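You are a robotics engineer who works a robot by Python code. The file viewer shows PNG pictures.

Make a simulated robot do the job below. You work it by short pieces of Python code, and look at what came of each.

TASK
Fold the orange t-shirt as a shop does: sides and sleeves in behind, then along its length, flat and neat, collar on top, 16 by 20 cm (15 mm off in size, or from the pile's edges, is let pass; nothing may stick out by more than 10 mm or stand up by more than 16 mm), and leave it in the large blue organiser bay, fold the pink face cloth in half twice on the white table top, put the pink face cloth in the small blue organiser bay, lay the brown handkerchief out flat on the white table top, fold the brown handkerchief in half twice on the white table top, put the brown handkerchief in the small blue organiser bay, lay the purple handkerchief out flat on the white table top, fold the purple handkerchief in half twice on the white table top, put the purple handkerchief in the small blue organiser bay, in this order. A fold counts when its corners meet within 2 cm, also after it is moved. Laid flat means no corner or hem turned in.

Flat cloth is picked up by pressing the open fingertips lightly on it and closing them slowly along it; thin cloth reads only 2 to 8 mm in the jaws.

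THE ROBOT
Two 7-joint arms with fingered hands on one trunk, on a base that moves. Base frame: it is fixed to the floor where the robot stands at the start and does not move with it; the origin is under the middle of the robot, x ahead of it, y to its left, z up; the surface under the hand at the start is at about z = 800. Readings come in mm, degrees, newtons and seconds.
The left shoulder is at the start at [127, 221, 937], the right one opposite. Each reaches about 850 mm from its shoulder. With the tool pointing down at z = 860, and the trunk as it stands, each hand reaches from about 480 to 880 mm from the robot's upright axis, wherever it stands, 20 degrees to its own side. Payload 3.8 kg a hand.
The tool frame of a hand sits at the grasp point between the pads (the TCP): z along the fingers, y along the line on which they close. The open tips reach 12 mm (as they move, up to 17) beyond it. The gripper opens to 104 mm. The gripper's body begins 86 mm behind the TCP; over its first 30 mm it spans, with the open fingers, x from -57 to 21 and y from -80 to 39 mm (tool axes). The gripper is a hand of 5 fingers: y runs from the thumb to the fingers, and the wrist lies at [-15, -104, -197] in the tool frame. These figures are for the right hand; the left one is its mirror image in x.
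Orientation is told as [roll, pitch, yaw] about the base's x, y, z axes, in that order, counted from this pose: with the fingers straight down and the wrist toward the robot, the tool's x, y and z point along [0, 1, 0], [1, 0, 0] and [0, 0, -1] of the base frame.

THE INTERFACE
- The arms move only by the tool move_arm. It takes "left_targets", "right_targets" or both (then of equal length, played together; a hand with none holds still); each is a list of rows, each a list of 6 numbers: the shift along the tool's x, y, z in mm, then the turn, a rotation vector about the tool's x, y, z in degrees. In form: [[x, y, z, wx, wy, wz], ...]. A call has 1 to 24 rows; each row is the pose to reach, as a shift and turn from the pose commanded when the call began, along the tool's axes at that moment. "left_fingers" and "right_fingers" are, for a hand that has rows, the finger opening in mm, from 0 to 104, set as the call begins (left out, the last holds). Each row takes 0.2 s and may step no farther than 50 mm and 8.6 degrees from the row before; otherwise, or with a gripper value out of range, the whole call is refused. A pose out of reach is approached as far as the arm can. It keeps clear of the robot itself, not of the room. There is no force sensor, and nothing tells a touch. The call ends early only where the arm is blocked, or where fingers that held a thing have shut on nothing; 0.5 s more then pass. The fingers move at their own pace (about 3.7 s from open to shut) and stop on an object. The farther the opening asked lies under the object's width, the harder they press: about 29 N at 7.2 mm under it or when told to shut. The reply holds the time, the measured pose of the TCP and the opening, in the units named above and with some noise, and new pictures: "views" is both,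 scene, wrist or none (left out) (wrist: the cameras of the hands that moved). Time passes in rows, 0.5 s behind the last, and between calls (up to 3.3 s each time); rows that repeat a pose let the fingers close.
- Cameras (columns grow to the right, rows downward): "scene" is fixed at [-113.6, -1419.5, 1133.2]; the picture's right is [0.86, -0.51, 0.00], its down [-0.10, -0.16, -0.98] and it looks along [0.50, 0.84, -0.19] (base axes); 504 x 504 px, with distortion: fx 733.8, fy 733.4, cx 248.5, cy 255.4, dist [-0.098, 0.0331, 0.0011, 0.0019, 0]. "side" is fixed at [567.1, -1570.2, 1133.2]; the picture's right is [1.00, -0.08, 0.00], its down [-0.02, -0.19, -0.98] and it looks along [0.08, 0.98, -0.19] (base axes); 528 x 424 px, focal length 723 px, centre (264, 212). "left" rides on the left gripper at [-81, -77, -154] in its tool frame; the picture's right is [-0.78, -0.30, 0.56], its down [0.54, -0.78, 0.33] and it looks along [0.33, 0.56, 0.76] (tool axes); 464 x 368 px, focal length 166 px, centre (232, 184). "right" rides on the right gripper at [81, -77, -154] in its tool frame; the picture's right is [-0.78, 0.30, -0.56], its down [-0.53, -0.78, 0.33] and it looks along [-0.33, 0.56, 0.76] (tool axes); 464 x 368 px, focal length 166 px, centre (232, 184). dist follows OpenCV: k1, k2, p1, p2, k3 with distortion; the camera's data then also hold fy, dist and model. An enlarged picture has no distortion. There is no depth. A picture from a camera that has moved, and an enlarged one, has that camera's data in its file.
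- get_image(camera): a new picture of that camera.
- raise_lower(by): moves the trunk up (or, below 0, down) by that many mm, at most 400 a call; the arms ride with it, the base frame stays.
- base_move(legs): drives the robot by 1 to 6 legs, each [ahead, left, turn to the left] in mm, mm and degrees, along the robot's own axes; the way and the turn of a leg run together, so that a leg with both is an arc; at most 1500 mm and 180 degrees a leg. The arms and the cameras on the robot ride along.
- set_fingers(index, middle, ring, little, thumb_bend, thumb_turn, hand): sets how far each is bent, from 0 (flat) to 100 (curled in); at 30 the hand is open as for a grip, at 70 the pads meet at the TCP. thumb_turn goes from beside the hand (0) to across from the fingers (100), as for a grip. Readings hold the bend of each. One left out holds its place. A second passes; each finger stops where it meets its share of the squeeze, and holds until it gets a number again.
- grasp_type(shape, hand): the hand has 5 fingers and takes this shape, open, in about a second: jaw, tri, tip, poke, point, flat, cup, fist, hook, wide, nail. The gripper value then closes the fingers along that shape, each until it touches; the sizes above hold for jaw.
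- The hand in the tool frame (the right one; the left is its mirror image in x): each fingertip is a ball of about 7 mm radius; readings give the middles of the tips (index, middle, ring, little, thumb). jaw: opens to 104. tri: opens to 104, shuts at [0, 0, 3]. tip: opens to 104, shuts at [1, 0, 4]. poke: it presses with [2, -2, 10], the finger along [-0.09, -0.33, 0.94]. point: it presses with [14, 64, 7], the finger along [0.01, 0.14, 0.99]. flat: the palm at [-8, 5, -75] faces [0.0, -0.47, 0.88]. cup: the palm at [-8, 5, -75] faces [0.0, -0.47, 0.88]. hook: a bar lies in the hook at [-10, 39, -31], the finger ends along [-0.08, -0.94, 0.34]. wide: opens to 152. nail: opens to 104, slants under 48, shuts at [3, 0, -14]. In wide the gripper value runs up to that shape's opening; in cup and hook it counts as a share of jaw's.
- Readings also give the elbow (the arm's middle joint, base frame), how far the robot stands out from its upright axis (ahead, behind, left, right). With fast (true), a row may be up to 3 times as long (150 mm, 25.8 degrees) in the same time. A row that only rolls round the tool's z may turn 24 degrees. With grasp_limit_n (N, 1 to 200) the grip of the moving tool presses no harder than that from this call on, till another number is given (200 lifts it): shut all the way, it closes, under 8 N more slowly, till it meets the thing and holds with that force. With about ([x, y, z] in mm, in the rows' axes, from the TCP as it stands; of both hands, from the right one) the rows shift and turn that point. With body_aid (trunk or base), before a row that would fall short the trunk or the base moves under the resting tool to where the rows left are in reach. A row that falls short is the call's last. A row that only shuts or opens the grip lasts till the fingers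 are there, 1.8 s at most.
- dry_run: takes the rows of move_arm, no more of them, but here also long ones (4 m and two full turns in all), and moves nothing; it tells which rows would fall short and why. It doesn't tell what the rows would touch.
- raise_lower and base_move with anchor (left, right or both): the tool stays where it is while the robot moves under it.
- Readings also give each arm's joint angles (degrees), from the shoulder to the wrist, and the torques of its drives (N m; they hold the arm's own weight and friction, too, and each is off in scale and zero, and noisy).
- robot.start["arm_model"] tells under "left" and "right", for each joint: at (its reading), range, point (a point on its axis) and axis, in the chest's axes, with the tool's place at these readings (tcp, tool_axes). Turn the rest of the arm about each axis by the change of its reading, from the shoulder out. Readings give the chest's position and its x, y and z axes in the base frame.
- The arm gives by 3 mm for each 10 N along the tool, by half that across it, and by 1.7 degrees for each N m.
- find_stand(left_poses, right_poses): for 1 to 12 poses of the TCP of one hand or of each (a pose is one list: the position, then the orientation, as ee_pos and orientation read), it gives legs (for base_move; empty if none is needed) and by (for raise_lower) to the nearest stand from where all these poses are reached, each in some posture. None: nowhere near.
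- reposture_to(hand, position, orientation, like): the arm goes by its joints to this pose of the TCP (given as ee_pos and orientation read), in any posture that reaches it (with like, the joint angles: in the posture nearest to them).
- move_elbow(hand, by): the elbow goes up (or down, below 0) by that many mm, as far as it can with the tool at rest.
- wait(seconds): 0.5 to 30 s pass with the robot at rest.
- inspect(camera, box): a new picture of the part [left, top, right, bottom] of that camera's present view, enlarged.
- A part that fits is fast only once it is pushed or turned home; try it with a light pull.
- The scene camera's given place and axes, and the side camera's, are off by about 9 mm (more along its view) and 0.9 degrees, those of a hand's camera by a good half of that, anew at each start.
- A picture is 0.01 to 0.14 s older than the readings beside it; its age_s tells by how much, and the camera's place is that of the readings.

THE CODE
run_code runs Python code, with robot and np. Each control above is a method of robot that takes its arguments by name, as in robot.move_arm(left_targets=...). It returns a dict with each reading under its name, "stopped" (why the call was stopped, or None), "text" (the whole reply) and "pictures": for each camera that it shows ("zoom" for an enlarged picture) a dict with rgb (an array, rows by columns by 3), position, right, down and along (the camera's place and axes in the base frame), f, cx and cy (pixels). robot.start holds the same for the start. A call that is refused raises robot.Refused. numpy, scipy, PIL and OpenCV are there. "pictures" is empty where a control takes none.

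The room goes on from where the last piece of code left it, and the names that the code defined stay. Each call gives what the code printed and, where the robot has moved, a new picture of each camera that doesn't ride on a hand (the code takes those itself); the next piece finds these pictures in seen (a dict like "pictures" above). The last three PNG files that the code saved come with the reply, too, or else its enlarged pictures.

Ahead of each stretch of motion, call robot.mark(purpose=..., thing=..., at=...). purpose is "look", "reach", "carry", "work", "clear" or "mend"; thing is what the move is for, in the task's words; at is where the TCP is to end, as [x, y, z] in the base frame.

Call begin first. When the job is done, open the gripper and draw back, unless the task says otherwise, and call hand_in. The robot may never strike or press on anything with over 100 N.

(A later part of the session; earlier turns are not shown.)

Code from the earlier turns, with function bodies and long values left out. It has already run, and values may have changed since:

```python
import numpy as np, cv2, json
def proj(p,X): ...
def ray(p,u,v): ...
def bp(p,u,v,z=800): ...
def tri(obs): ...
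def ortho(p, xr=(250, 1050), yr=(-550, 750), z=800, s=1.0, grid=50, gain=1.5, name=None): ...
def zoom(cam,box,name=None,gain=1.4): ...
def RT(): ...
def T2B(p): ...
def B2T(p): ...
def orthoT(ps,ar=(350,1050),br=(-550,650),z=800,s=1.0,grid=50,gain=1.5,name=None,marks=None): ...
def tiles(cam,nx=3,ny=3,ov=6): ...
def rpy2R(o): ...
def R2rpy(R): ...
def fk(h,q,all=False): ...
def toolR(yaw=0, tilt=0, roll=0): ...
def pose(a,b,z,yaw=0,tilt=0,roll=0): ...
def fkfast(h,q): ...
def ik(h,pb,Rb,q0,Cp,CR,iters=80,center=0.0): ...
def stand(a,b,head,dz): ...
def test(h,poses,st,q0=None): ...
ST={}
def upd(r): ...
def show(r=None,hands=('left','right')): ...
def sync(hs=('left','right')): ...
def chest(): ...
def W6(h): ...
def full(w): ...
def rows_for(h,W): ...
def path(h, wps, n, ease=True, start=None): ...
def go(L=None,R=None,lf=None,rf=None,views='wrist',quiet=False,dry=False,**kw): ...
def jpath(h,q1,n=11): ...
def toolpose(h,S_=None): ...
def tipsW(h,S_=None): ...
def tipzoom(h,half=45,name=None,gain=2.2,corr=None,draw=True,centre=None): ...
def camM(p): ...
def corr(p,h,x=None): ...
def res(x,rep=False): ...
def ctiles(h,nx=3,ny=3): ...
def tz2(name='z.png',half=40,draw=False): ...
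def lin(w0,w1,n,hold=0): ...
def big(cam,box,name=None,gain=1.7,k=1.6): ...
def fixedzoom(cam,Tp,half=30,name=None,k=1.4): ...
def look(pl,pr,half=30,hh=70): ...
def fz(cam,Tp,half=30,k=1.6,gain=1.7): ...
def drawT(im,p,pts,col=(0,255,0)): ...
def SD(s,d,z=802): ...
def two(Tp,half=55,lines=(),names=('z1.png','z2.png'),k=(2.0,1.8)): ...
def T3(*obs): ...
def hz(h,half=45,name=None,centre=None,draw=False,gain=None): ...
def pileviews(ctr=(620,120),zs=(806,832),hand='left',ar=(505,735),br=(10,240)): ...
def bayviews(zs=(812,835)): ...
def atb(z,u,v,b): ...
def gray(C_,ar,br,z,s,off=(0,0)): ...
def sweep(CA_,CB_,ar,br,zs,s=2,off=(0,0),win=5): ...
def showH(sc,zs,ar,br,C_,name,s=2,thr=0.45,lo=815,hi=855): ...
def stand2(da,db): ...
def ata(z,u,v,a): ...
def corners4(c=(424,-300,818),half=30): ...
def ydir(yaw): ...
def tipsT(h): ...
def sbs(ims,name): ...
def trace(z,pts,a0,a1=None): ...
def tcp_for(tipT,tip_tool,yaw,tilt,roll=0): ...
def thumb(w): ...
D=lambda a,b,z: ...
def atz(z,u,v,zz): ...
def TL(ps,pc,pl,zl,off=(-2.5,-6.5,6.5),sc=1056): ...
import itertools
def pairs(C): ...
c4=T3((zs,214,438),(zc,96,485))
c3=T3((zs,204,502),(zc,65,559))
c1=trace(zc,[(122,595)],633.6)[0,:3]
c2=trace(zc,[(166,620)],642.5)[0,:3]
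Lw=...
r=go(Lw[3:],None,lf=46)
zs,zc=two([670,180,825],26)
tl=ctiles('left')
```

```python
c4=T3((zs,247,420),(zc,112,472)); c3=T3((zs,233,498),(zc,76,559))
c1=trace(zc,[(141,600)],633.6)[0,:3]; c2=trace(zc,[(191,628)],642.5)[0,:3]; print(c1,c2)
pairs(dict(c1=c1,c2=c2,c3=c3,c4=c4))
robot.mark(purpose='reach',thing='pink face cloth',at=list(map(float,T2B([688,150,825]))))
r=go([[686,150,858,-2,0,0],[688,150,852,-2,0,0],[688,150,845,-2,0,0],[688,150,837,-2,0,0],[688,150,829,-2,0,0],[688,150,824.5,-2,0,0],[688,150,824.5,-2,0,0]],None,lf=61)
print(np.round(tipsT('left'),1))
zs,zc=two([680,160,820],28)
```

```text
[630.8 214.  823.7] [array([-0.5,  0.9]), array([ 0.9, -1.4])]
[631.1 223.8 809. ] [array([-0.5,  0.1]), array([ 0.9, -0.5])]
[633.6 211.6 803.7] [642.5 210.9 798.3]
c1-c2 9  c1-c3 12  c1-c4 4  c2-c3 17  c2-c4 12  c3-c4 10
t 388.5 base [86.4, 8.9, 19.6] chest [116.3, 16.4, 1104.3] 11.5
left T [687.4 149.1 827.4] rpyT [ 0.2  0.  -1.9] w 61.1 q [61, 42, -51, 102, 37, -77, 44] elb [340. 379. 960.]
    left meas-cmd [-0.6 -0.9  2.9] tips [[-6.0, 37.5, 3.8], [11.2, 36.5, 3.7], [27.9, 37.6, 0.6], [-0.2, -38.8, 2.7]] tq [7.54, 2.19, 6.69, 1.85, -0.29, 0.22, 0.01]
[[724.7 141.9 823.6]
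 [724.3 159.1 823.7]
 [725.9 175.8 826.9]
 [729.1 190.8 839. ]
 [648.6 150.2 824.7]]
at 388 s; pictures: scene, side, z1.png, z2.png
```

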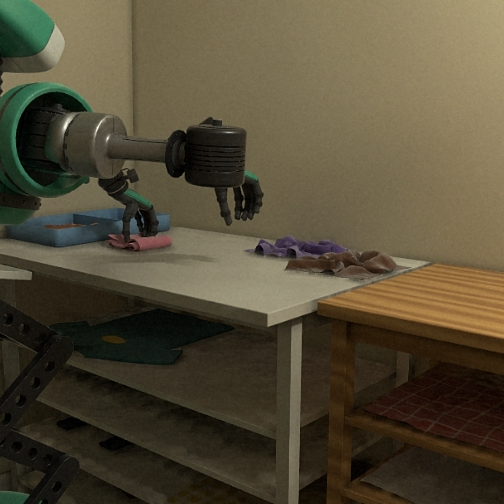

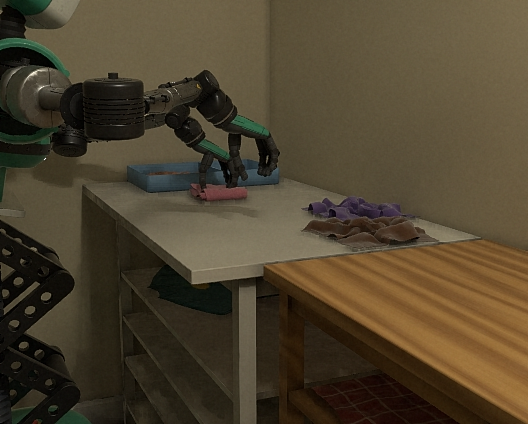

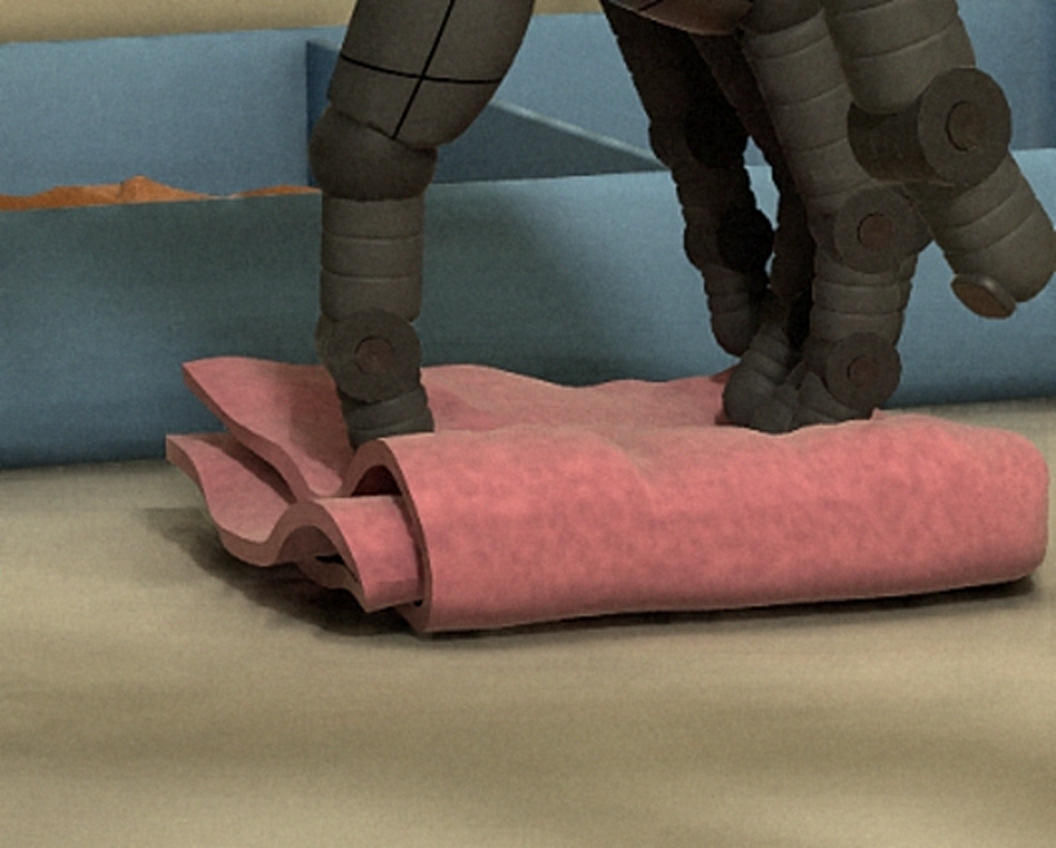

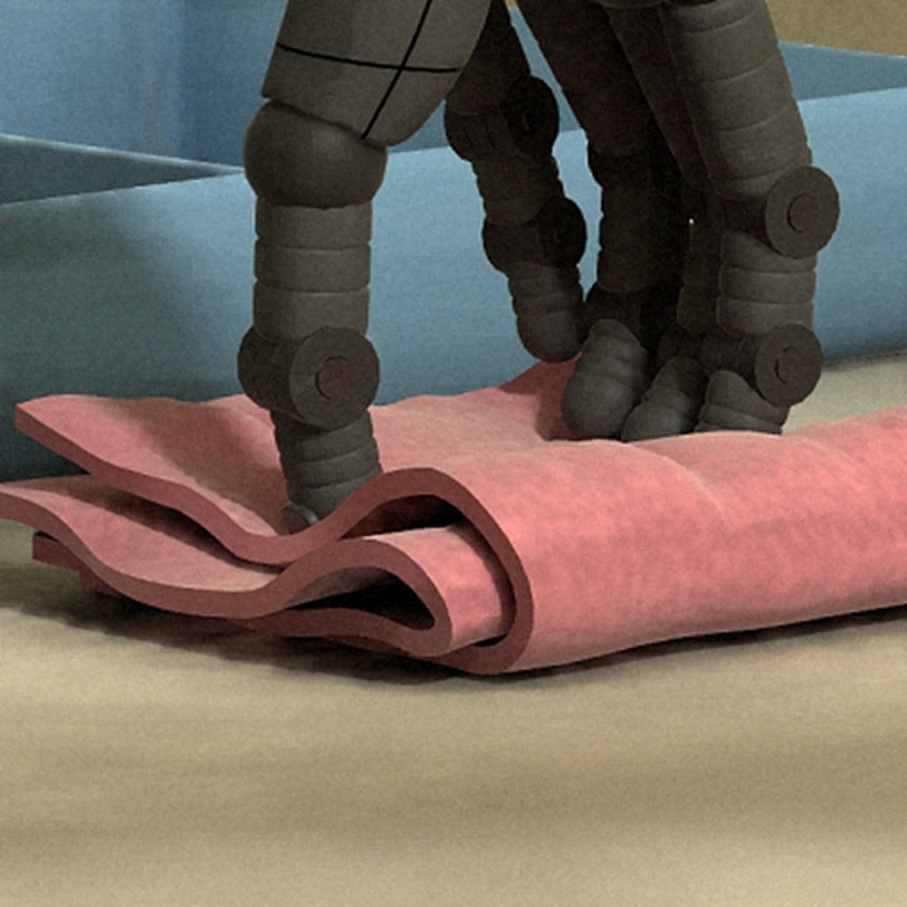

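```python
L0=W6('left')
r=go(lin(L0,L0+D(-8,0,0.5),10,3),None,lf=0)
print(np.round(tipsT('left'),1))
zs,zc=two([680,160,825],28)
hz('left',70,'hl.png')
```

```text
t 393.8 base [86.4, 8.9, 19.5] chest [116.5, 16.4, 1104.2] 11.5
left T [680.7 149.1 829.9] rpyT [ 0.2 -0.2 -1.9] w 0.0 q [61, 43, -51, 104, 37, -77, 44] elb [337. 383. 960.]
    left meas-cmd [ 0.7 -0.9  4.9] tips [[-6.5, 6.4, 5.1], [9.5, 5.4, 5.6], [28.4, 0.6, 1.1], [-0.5, -18.2, 3.8]] tq [6.62, 2.1, 5.4, 1.75, 0.33, -0.2, 0.02]
[[686.9 142.4 824.8]
 [686.5 158.4 824.4]
 [682.3 177.5 828.9]
 [684.1 191.6 843.3]
 [662.5 149.2 826. ]]
at 394 s; pictures: scene, side, z1.png, z2.png, hl.png
```

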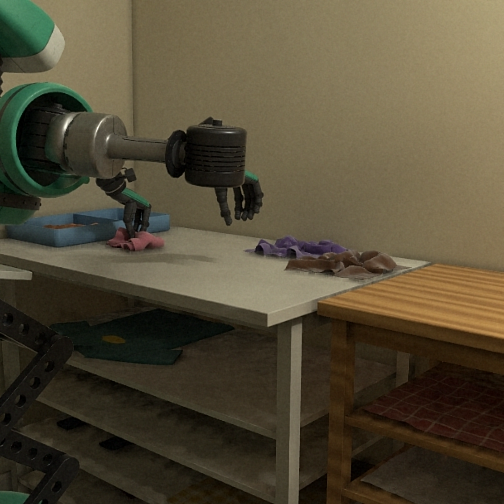

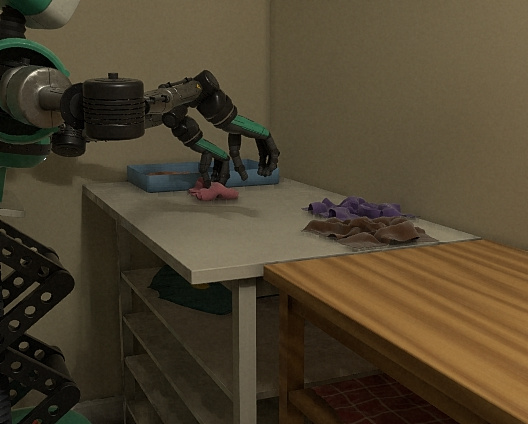

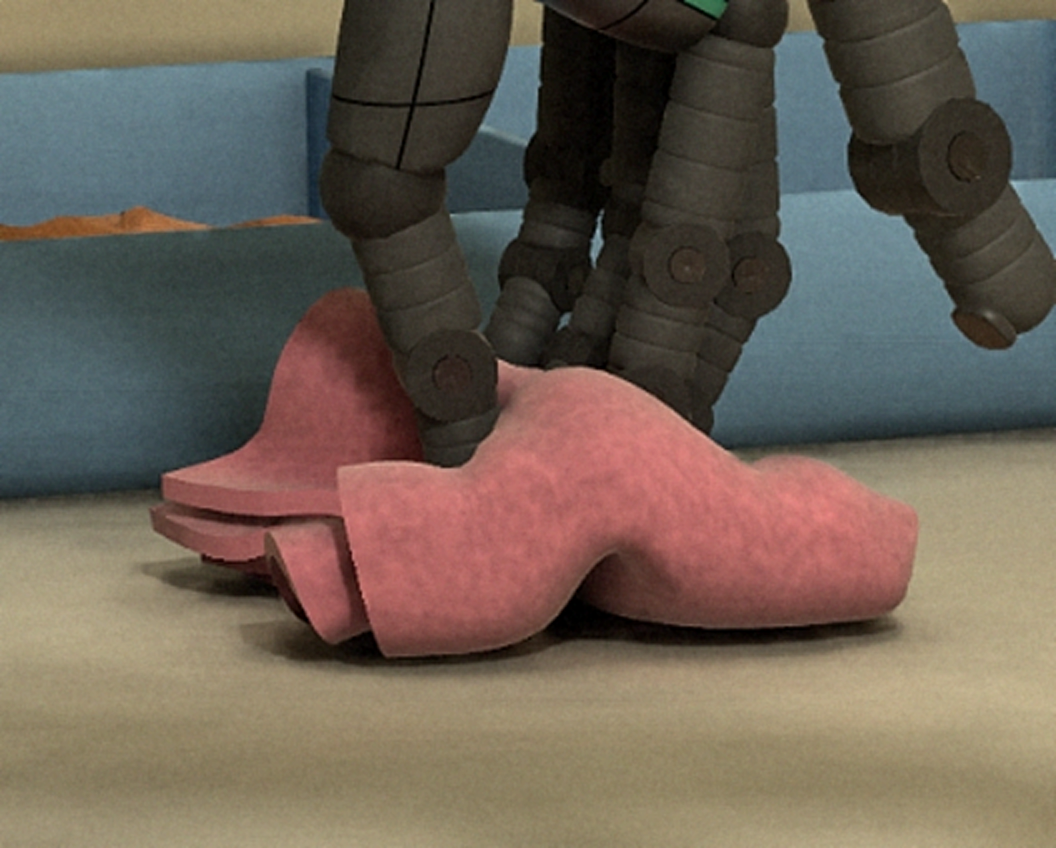

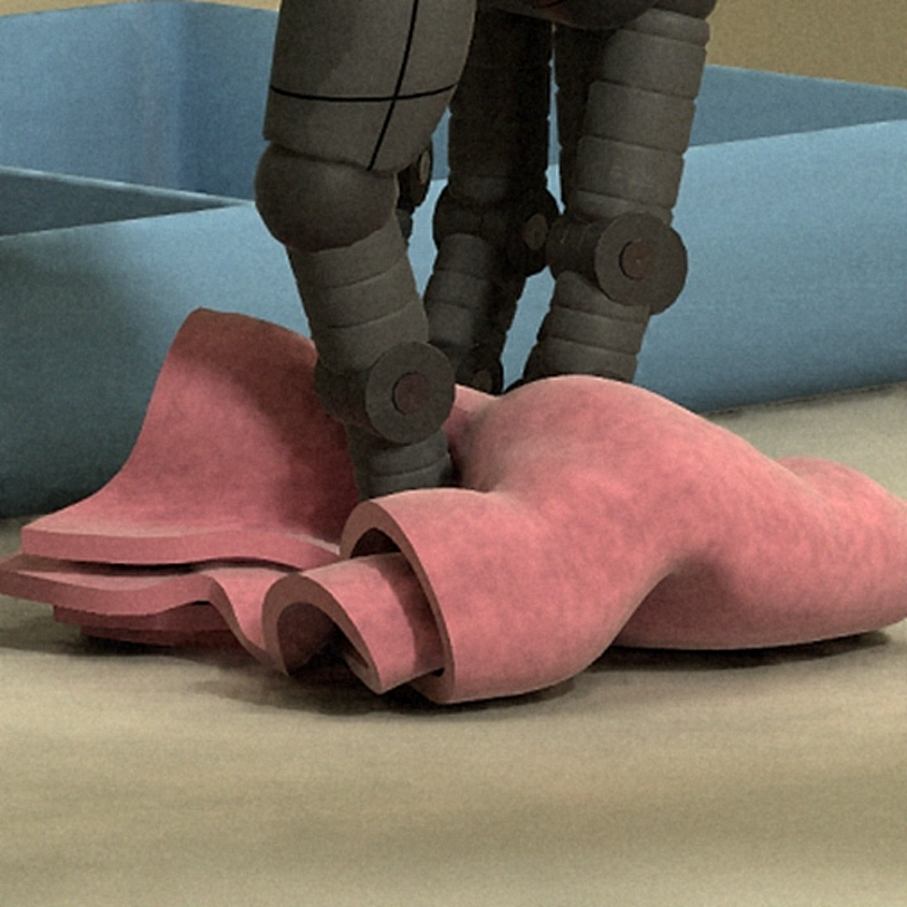

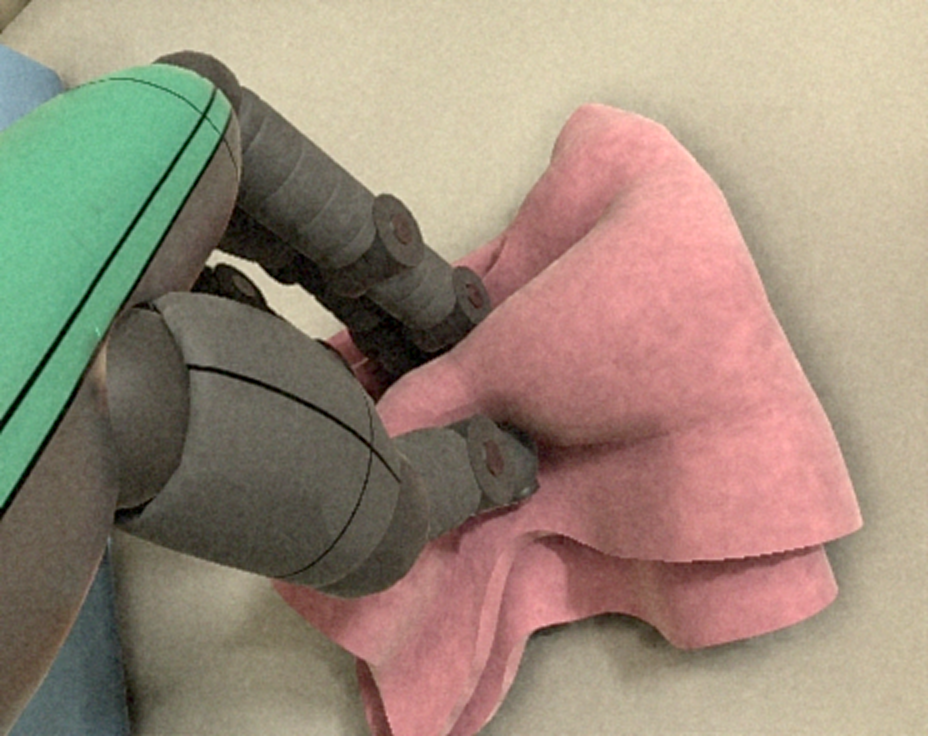

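```python
robot.mark(purpose='carry',thing='pink face cloth',at=list(map(float,T2B([838,372,835]))))
Lw=path('left',[[681,151,855,-2,0,0],[700,180,915,-2,2,0]],6)
r=go(Lw,None)
print(np.round(tipsT('left'),1))
zs,zc=two([700,180,890],34)
```

```text
t 395.4 base [86.4, 8.9, 19.5] chest [116.9, 16.6, 1104.2] 11.5
left T [699.2 179.8 915.9] rpyT [ 0.  -1.8 -2.1] w 0.0 q [69, 45, -46, 102, 45, -82, 38] elb [349. 391. 994.]
    left meas-cmd [-0.8 -0.2  0.9] tips [[-6.5, 6.4, 5.1], [9.5, 5.4, 5.6], [28.4, 0.6, 1.1], [-0.5, -18.2, 3.8]] tq [9.6, 2.33, 9.44, 2.01, -0.76, 0.5, 0.04]
[[705.6 173.1 911. ]
 [705.2 189.1 910.5]
 [700.9 208.2 914.8]
 [702.4 222.4 929.2]
 [681.2 180.  911.5]]
at 396 s; pictures: scene, side, z1.png, z2.png
```

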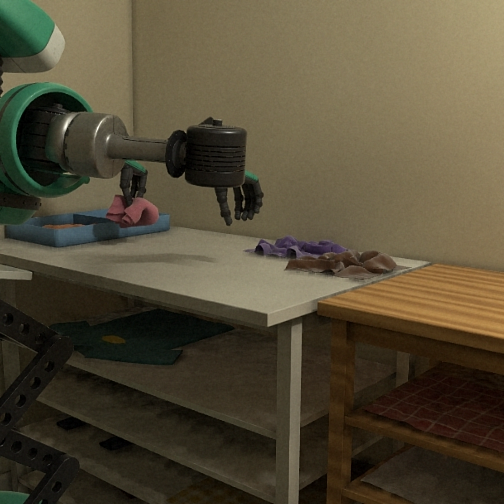

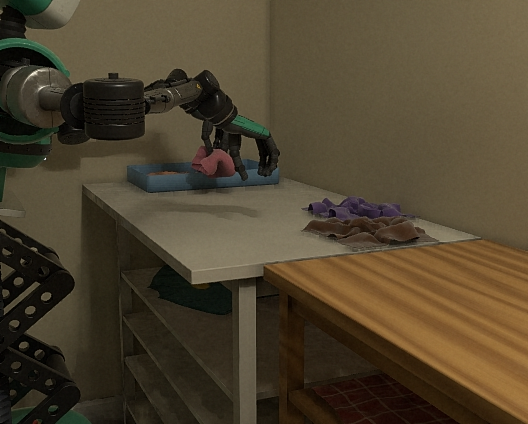

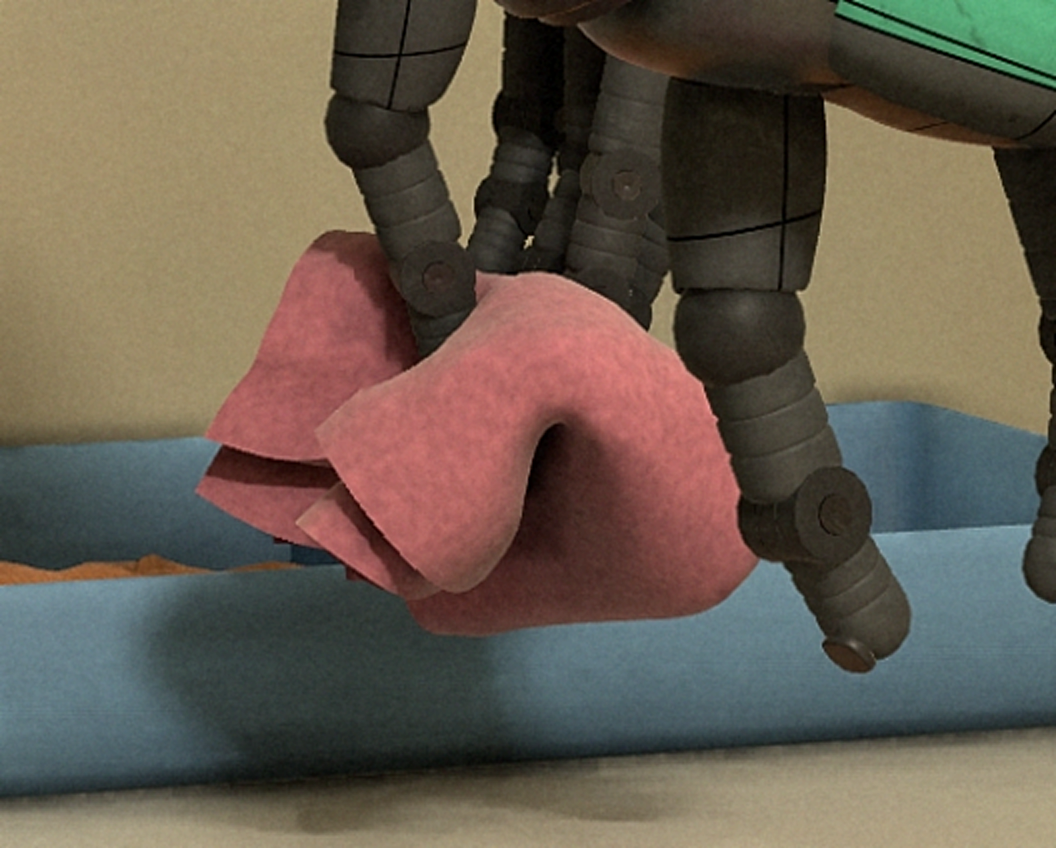

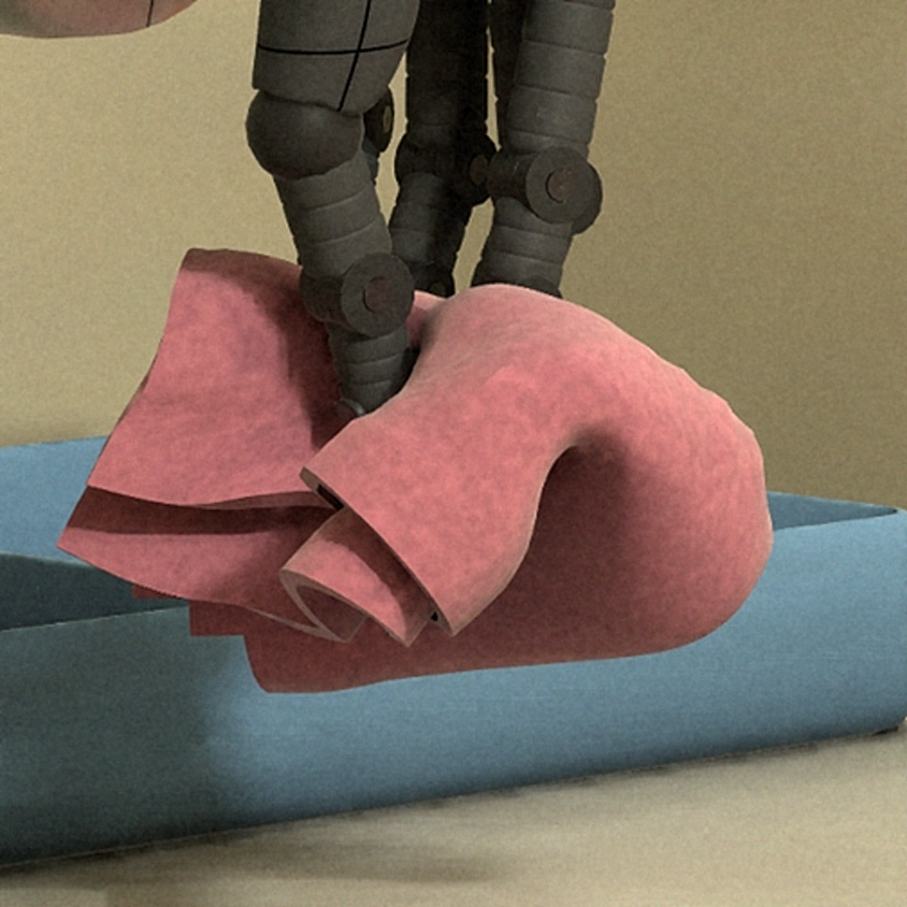

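```python
tcp=W6('left')[:3]+np.array([2,5,-6])
for n,p,q in [('C4',(205,435),(90,485)),('C3',(196,490),(57,545)),('C1',(273,542),(133,596)),('C2',(347,578),(190,634)),('farL',(430,633),(268,690)),('farR',(715,608),(700,643)),('farR top',(750,540),(772,530)),('crease bot',(445,592),(452,635)),('crease top',(316,431),(302,472)),('inner',(296,522),(281,572))]:
    X,e=tri(((zs,*p),(zc,*q))); print(n,np.round(B2T(X)-tcp),np.round(np.abs(np.array(e)).max()))
zl0,_=hz('left',90,'hl.png',centre=[700,180,880])
zr0,_=hz('right',30,'hr.png',centre=[700,180,880])
```

```text
C4 [-65.  33. -20.] 3.0
C3 [-63.  47. -34.] 2.0
C1 [-46.  45. -46.] 1.0
C2 [-26.  51. -56.] 1.0
farL [ -7.  50. -70.] 1.0
farR [ 25. -46. -54.] 2.0
farR top [ 25. -69. -33.] 16.0
crease bot [-35. -41. -47.] 1.0
crease top [-58. -25. -13.] 3.0
inner [-63. -22. -33.] 2.0
Traceback (most recent call last):
  File "code206", line 5, in <module>
    zr0,_=hz('right',30,'hr.png',centre=[700,180,880])
          ~~^^^^^^^^^^^^^^^^^^^^^^^^^^^^^^^^^^^^^^^^^^
  File "code44", line 4, in hz
    return tipzoom(h,half,name=name,corr=corr,draw=draw,gain=gain or (2.7 if h=='left' else 2.2),centre=None if centre is None else T2B(centre))
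  File "code16", line 12, in tipzoom
    p=robot.inspect(camera=h,box=box)['pictures']['zoom']
      ~~~~~~~~~~~~~^^^^^^^^^^^^^^^^^^
Refused: -38 is not a number from 0 to 464
at 396 s; pictures: hl.png
```

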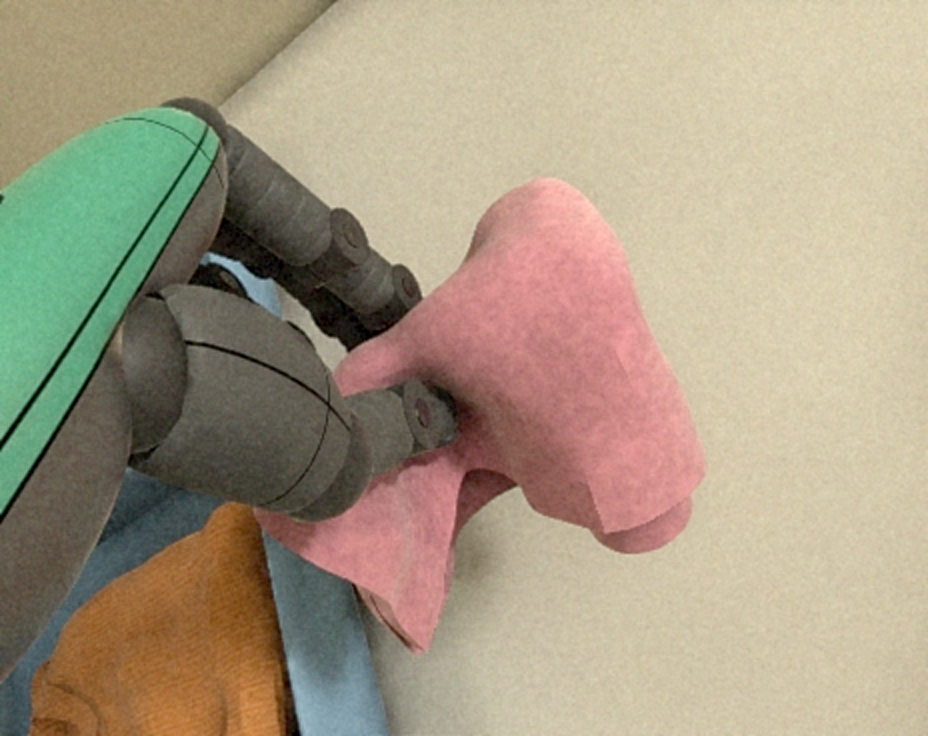

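```python
for w in [[846,374,829,-2,1,0],[838,374,829,-2,1,0],[832,372,829,0,2,0],[846,374,829,-2,5,0],[878,374,885,-2,15,0]]:
    r=robot.dry_run(left_targets=rows_for('left',[w])); print(w,r['text'][:330].replace('\n',' | '))
```

```text
[846, 374, 829, -2, 1, 0] every row is in reach | left fingertips at the last pose, as now bent (base frame): [[685.0, 623.0, 825.0], [680.0, 640.0, 824.0], [670.0, 655.0, 829.0], [667.0, 670.0, 843.0], [660.0, 622.0, 826.0]]
[838, 374, 829, -2, 1, 0] every row is in reach | left fingertips at the last pose, as now bent (base frame): [[678.0, 621.0, 825.0], [673.0, 637.0, 824.0], [663.0, 653.0, 829.0], [659.0, 667.0, 843.0], [652.0, 619.0, 826.0]]
[832, 372, 829, 0, 2, 0] every row is in reach | left fingertips at the last pose, as now bent (base frame): [[673.0, 617.0, 825.0], [667.0, 633.0, 824.0], [657.0, 649.0, 829.0], [652.0, 663.0, 843.0], [647.0, 615.0, 825.0]]
[846, 374, 829, -2, 5, 0] every row is in reach | left fingertips at the last pose, as now bent (base frame): [[686.0, 623.0, 826.0], [681.0, 640.0, 825.0], [670.0, 655.0, 829.0], [666.0, 670.0, 843.0], [660.0, 622.0, 824.0]]
[878, 374, 885, -2, 15, 0] every row is in reach | left fingertips at the last pose, as now bent (base frame): [[717.0, 634.0, 883.0], [712.0, 650.0, 882.0], [701.0, 666.0, 885.0], [694.0, 679.0, 899.0], [692.0, 633.0, 877.0]]
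at 396 s; pictures: scene, side
```

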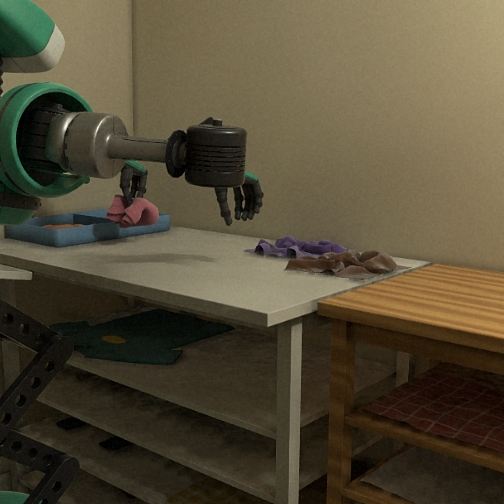

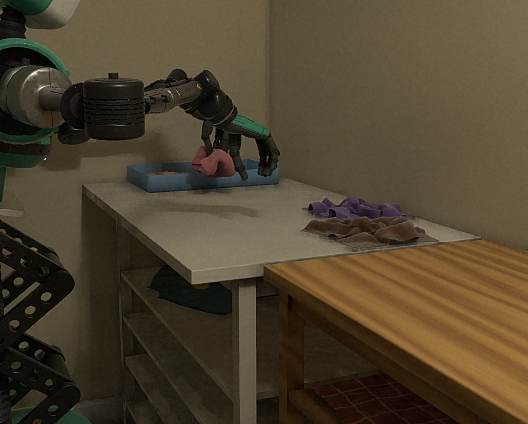

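```python
print(W6('left'), ST['clock'])
robot.mark(purpose='carry',thing='pink face cloth',at=list(map(float,T2B([846,374,830]))))
Lw=path('left',[[745,240,945,-2,6,0],[840,350,948,-2,13,0],[872,374,920,-2,15,0],[876,374,888,-2,15,0]],13)
r=go(Lw,None,dry=True)
if 'every row' in r['text']:
    r=go(Lw,None)
    zl0,_=hz('left',110,'hl.png',centre=[850,380,830])
    tl=ctiles('left'); orthoT(tl,(740,960),(270,570),855,3.0,10,2.0,'oL.png')
    zs,zc=two([850,375,870],34)
```

```text
[700. 180. 915.  -2.   2.   0.] 395.4
every row is in reach
left fingertips at the last pose, as now bent (base frame): [[715.0, 633.0, 886.0], [710.0, 650.0, 885.0], [699.0, 665.0, 888.0], [692.0, 679.0, 902.0], [690.0, 632.0, 880.0]]
t 399.2 base [86.4, 8.9, 19.5] chest [116.9, 16.7, 1104.2] 11.5
left T [875.3 372.9 888.7] rpyT [  0.  -14.9  -2.1] w 0.0 q [80, 32, -38, 38, 55, -47, -10] elb [ 401.  340. 1025.]
    left meas-cmd [-0.7 -1.1  0.7] tips [[-6.7, 6.8, 4.7], [10.4, 7.3, 6.7], [28.4, 0.6, 1.1], [-0.5, -18.2, 4.2]] tq [12.95, 1.98, 4.91, 3.66, 0.3, 0.85, 0.0]
at 400 s; pictures: scene, side, oL.png, z1.png, z2.png
```

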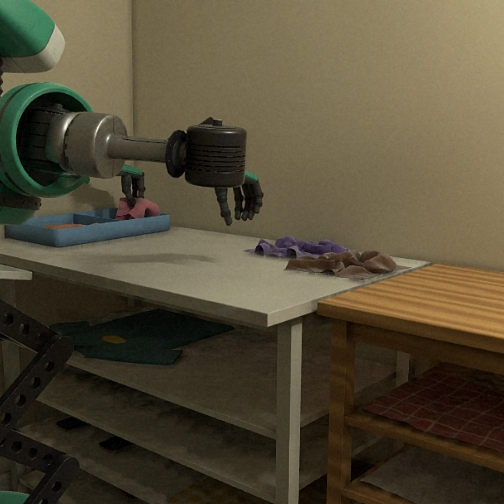

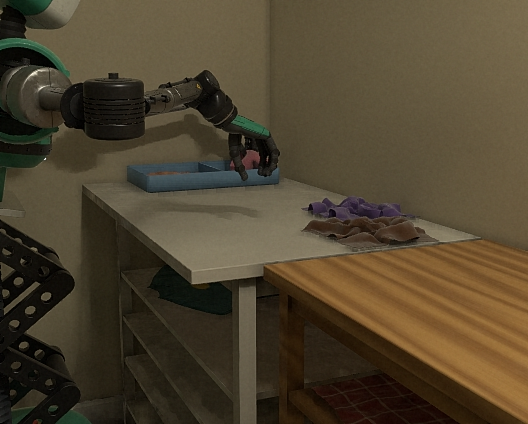

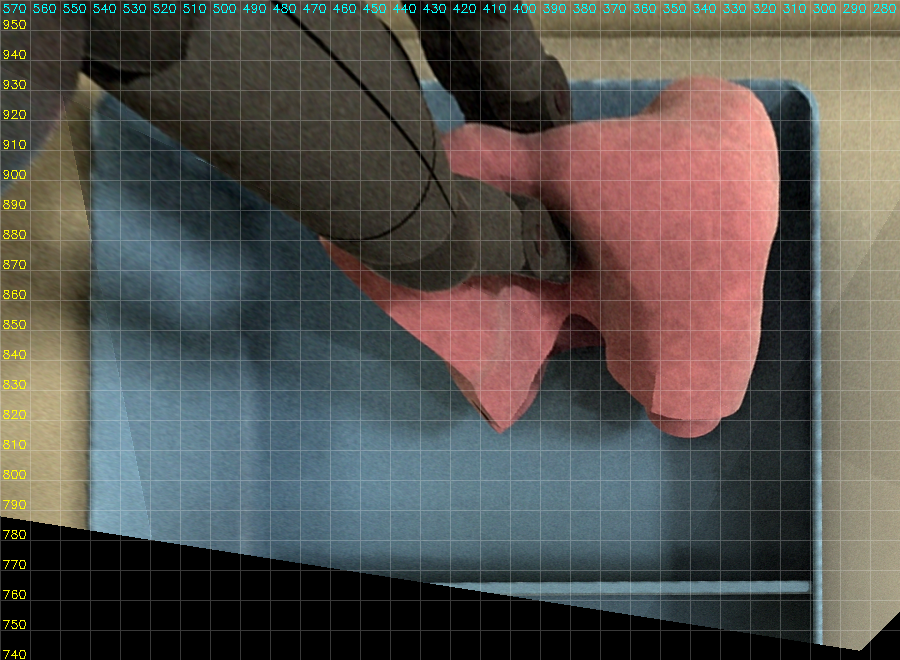

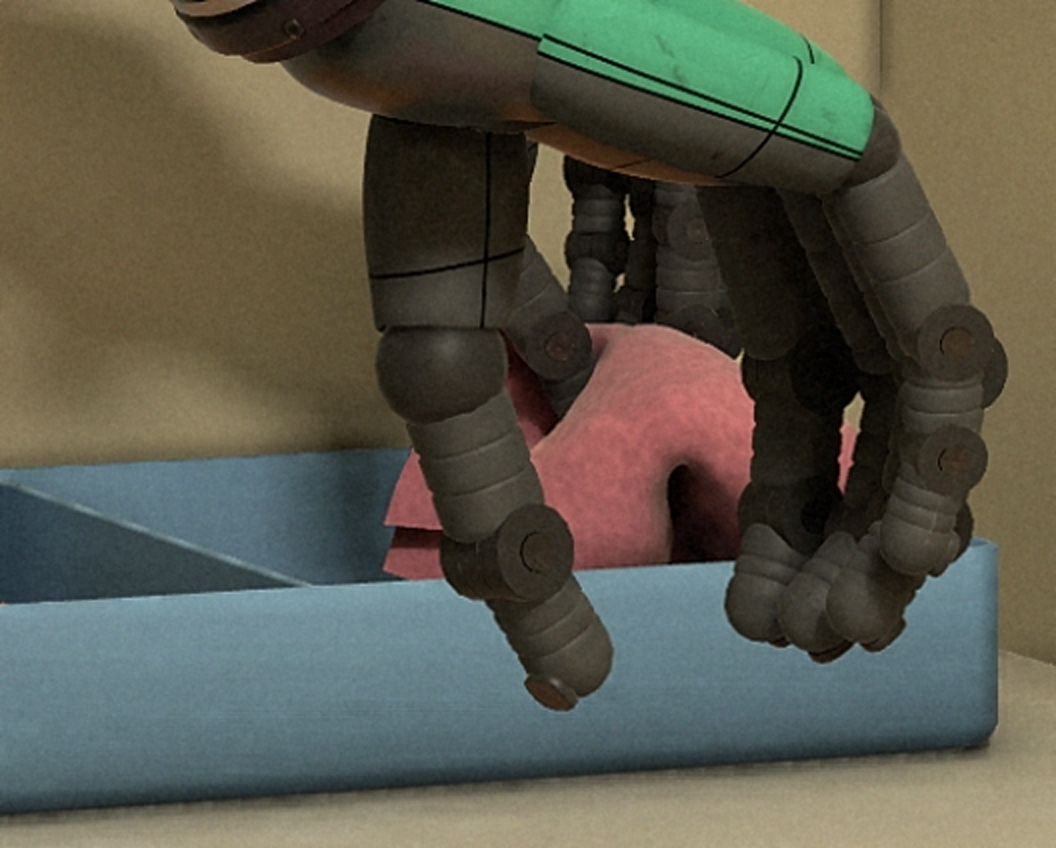

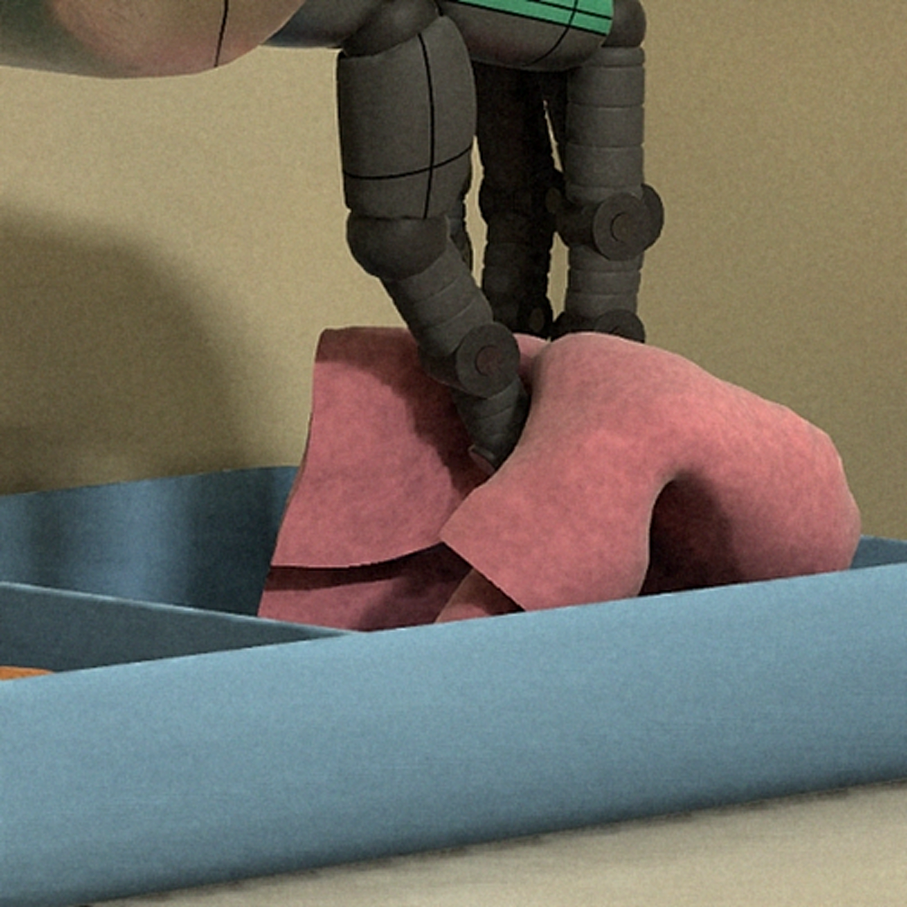

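```python
prof=[(875,879,14),(868,872,10),(855,867,5),(841,864,1),(833,861,-1),(840,855,0),(851,850,2),(859,845,4),(853,840,3),(844,836,2),(846,831,1)]
Lw=[[a,373,z,-2,t,0] for a,z,t in prof]
r=go(Lw,None,dry=True)
if 'every row' in r['text']:
    r=go(Lw,None)
    zl0,_=hz('left',90,'hl.png',centre=[840,375,820])
    tl=ctiles('left'); orthoT(tl,(740,960),(270,500),825,3.5,10,2.2,'oL.png')
    print(np.round(tipsT('left'),1))
```

```text
every row is in reach
left fingertips at the last pose, as now bent (base frame): [[686.0, 622.0, 827.0], [682.0, 639.0, 825.0], [671.0, 654.0, 831.0], [667.0, 669.0, 845.0], [661.0, 621.0, 828.0]]
t 402.6 base [86.4, 8.9, 19.5] chest [116.1, 15.9, 1104.1] 11.4
left T [846.1 372.4 838.4] rpyT [ 0.2 -1.5 -2.2] w 0.0 q [85, 26, -40, 23, 54, -54, -16] elb [ 418.  312. 1043.]
    left meas-cmd [ 0.1 -0.6  7.4] tips [[-7.1, 5.4, 5.3], [9.5, 5.8, 5.2], [28.4, 0.6, 1.1], [-1.2, -19.3, 4.3]] tq [8.57, 1.06, 1.69, 1.12, -0.26, -0.2, -0.09]
[[851.4 365.1 833.2]
 [852.4 381.7 833.4]
 [847.9 400.8 837.4]
 [849.4 414.9 851.8]
 [826.9 372.  833.6]]
at 403 s; pictures: scene, side, hl.png, oL.png
```

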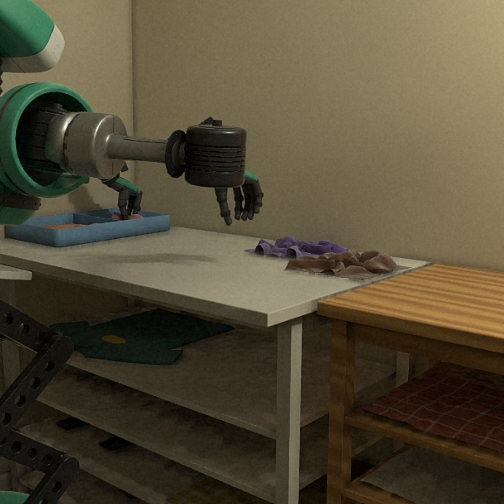

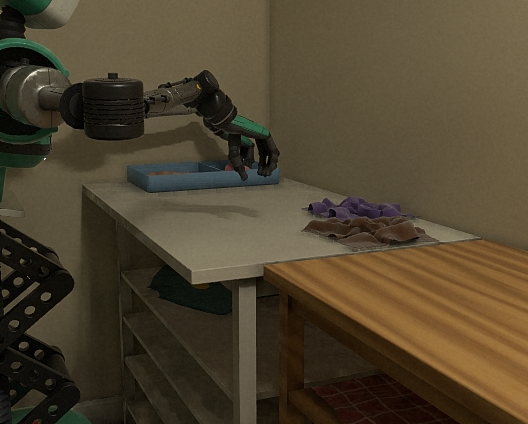

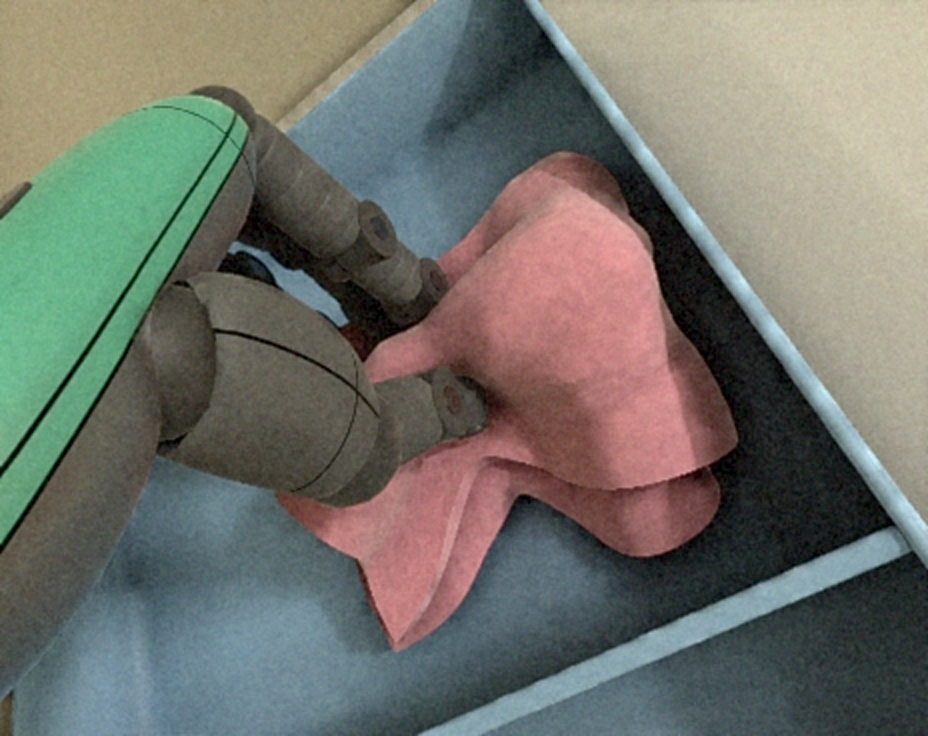

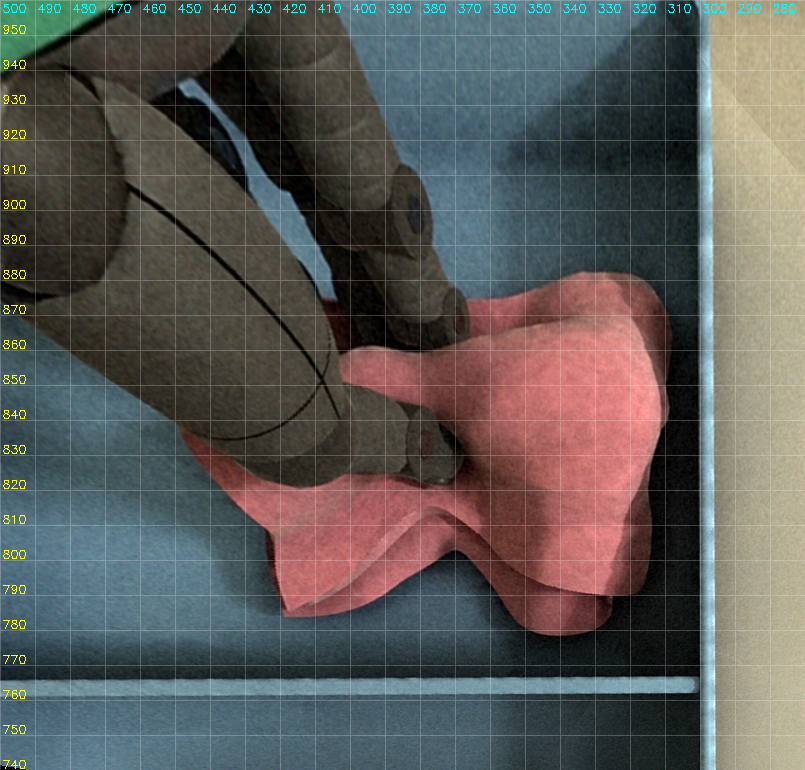

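```python
robot.mark(purpose='clear',thing='pink face cloth',at=list(map(float,T2B([845,385,895]))))
Lw=lin([846,373,835.5,-2,1,0],[853,373,833.5,-2,0.5,0],10,2)
r=go(Lw,None,dry=True)
if 'every row' in r['text']:
    r=go(Lw,None,lf=61)
    print(np.round(tipsT('left'),1))
    zl0,_=hz('left',90,'hl.png',centre=[840,375,820])
    tl=ctiles('left'); orthoT(tl,(740,960),(270,500),828,3.5,10,2.2,'oL.png')
```

```text
left hand would fall short: row 9, 10, 11, 12 (row 9: the arm is stretched; short by 3.0 mm and 0.0 degrees; the last pose is in reach with the trunk moved by -150.0 mm; with body_aid the robot looks for a place from which the rows are in reach)
left fingertips at the last pose, as now bent (base frame): [[691.0, 624.0, 830.0], [686.0, 641.0, 829.0], [677.0, 657.0, 834.0], [674.0, 671.0, 848.0], [667.0, 623.0, 830.0]]
at 403 s; pictures: scene, side
```

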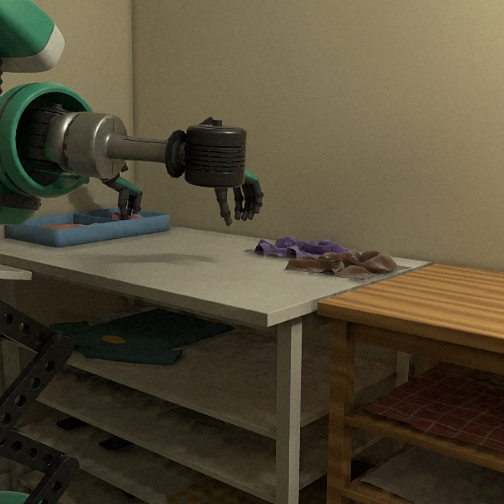

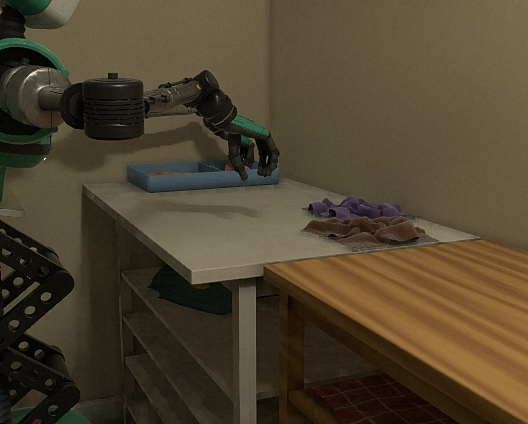

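```python
Lw=lin([846,373,835.5,-2,1,0],[849,373,833.5,-2,1.2,0],10,2)
r=go(Lw,None,dry=True)
if 'every row' in r['text']:
    r=go(Lw,None,lf=61)
    print(np.round(tipsT('left'),1))
    zl0,_=hz('left',90,'hl.png',centre=[840,375,820])
    tl=ctiles('left'); orthoT(tl,(740,960),(270,500),828,3.5,10,2.2,'oL.png')
```

```text
every row is in reach
left fingertips at the last pose, as now bent (base frame): [[688.0, 623.0, 830.0], [683.0, 639.0, 829.0], [673.0, 655.0, 834.0], [670.0, 670.0, 848.0], [663.0, 622.0, 830.0]]
t 405.0 base [86.4, 8.9, 19.5] chest [116.6, 16.6, 1104.3] 11.5
left T [848.4 372.5 835.5] rpyT [ 0.1 -1.1 -2.2] w 33.4 q [88, 23, -39, 17, 55, -53, -18] elb [ 425.  300. 1054.]
    left meas-cmd [-0.6 -0.5  2. ] tips [[-6.2, 22.7, 4.0], [10.7, 24.0, 3.8], [27.1, 19.3, 1.1], [-0.9, -23.2, 2.0]] tq [11.94, 1.53, 2.0, 3.37, 0.16, 0.24, 0.01]
[[870.9 365.4 831.9]
 [872.9 382.3 832.2]
 [868.7 398.8 834.8]
 [869.4 414.7 848.5]
 [825.2 372.5 833.1]]
at 405 s; pictures: scene, side, hl.png, oL.png
```

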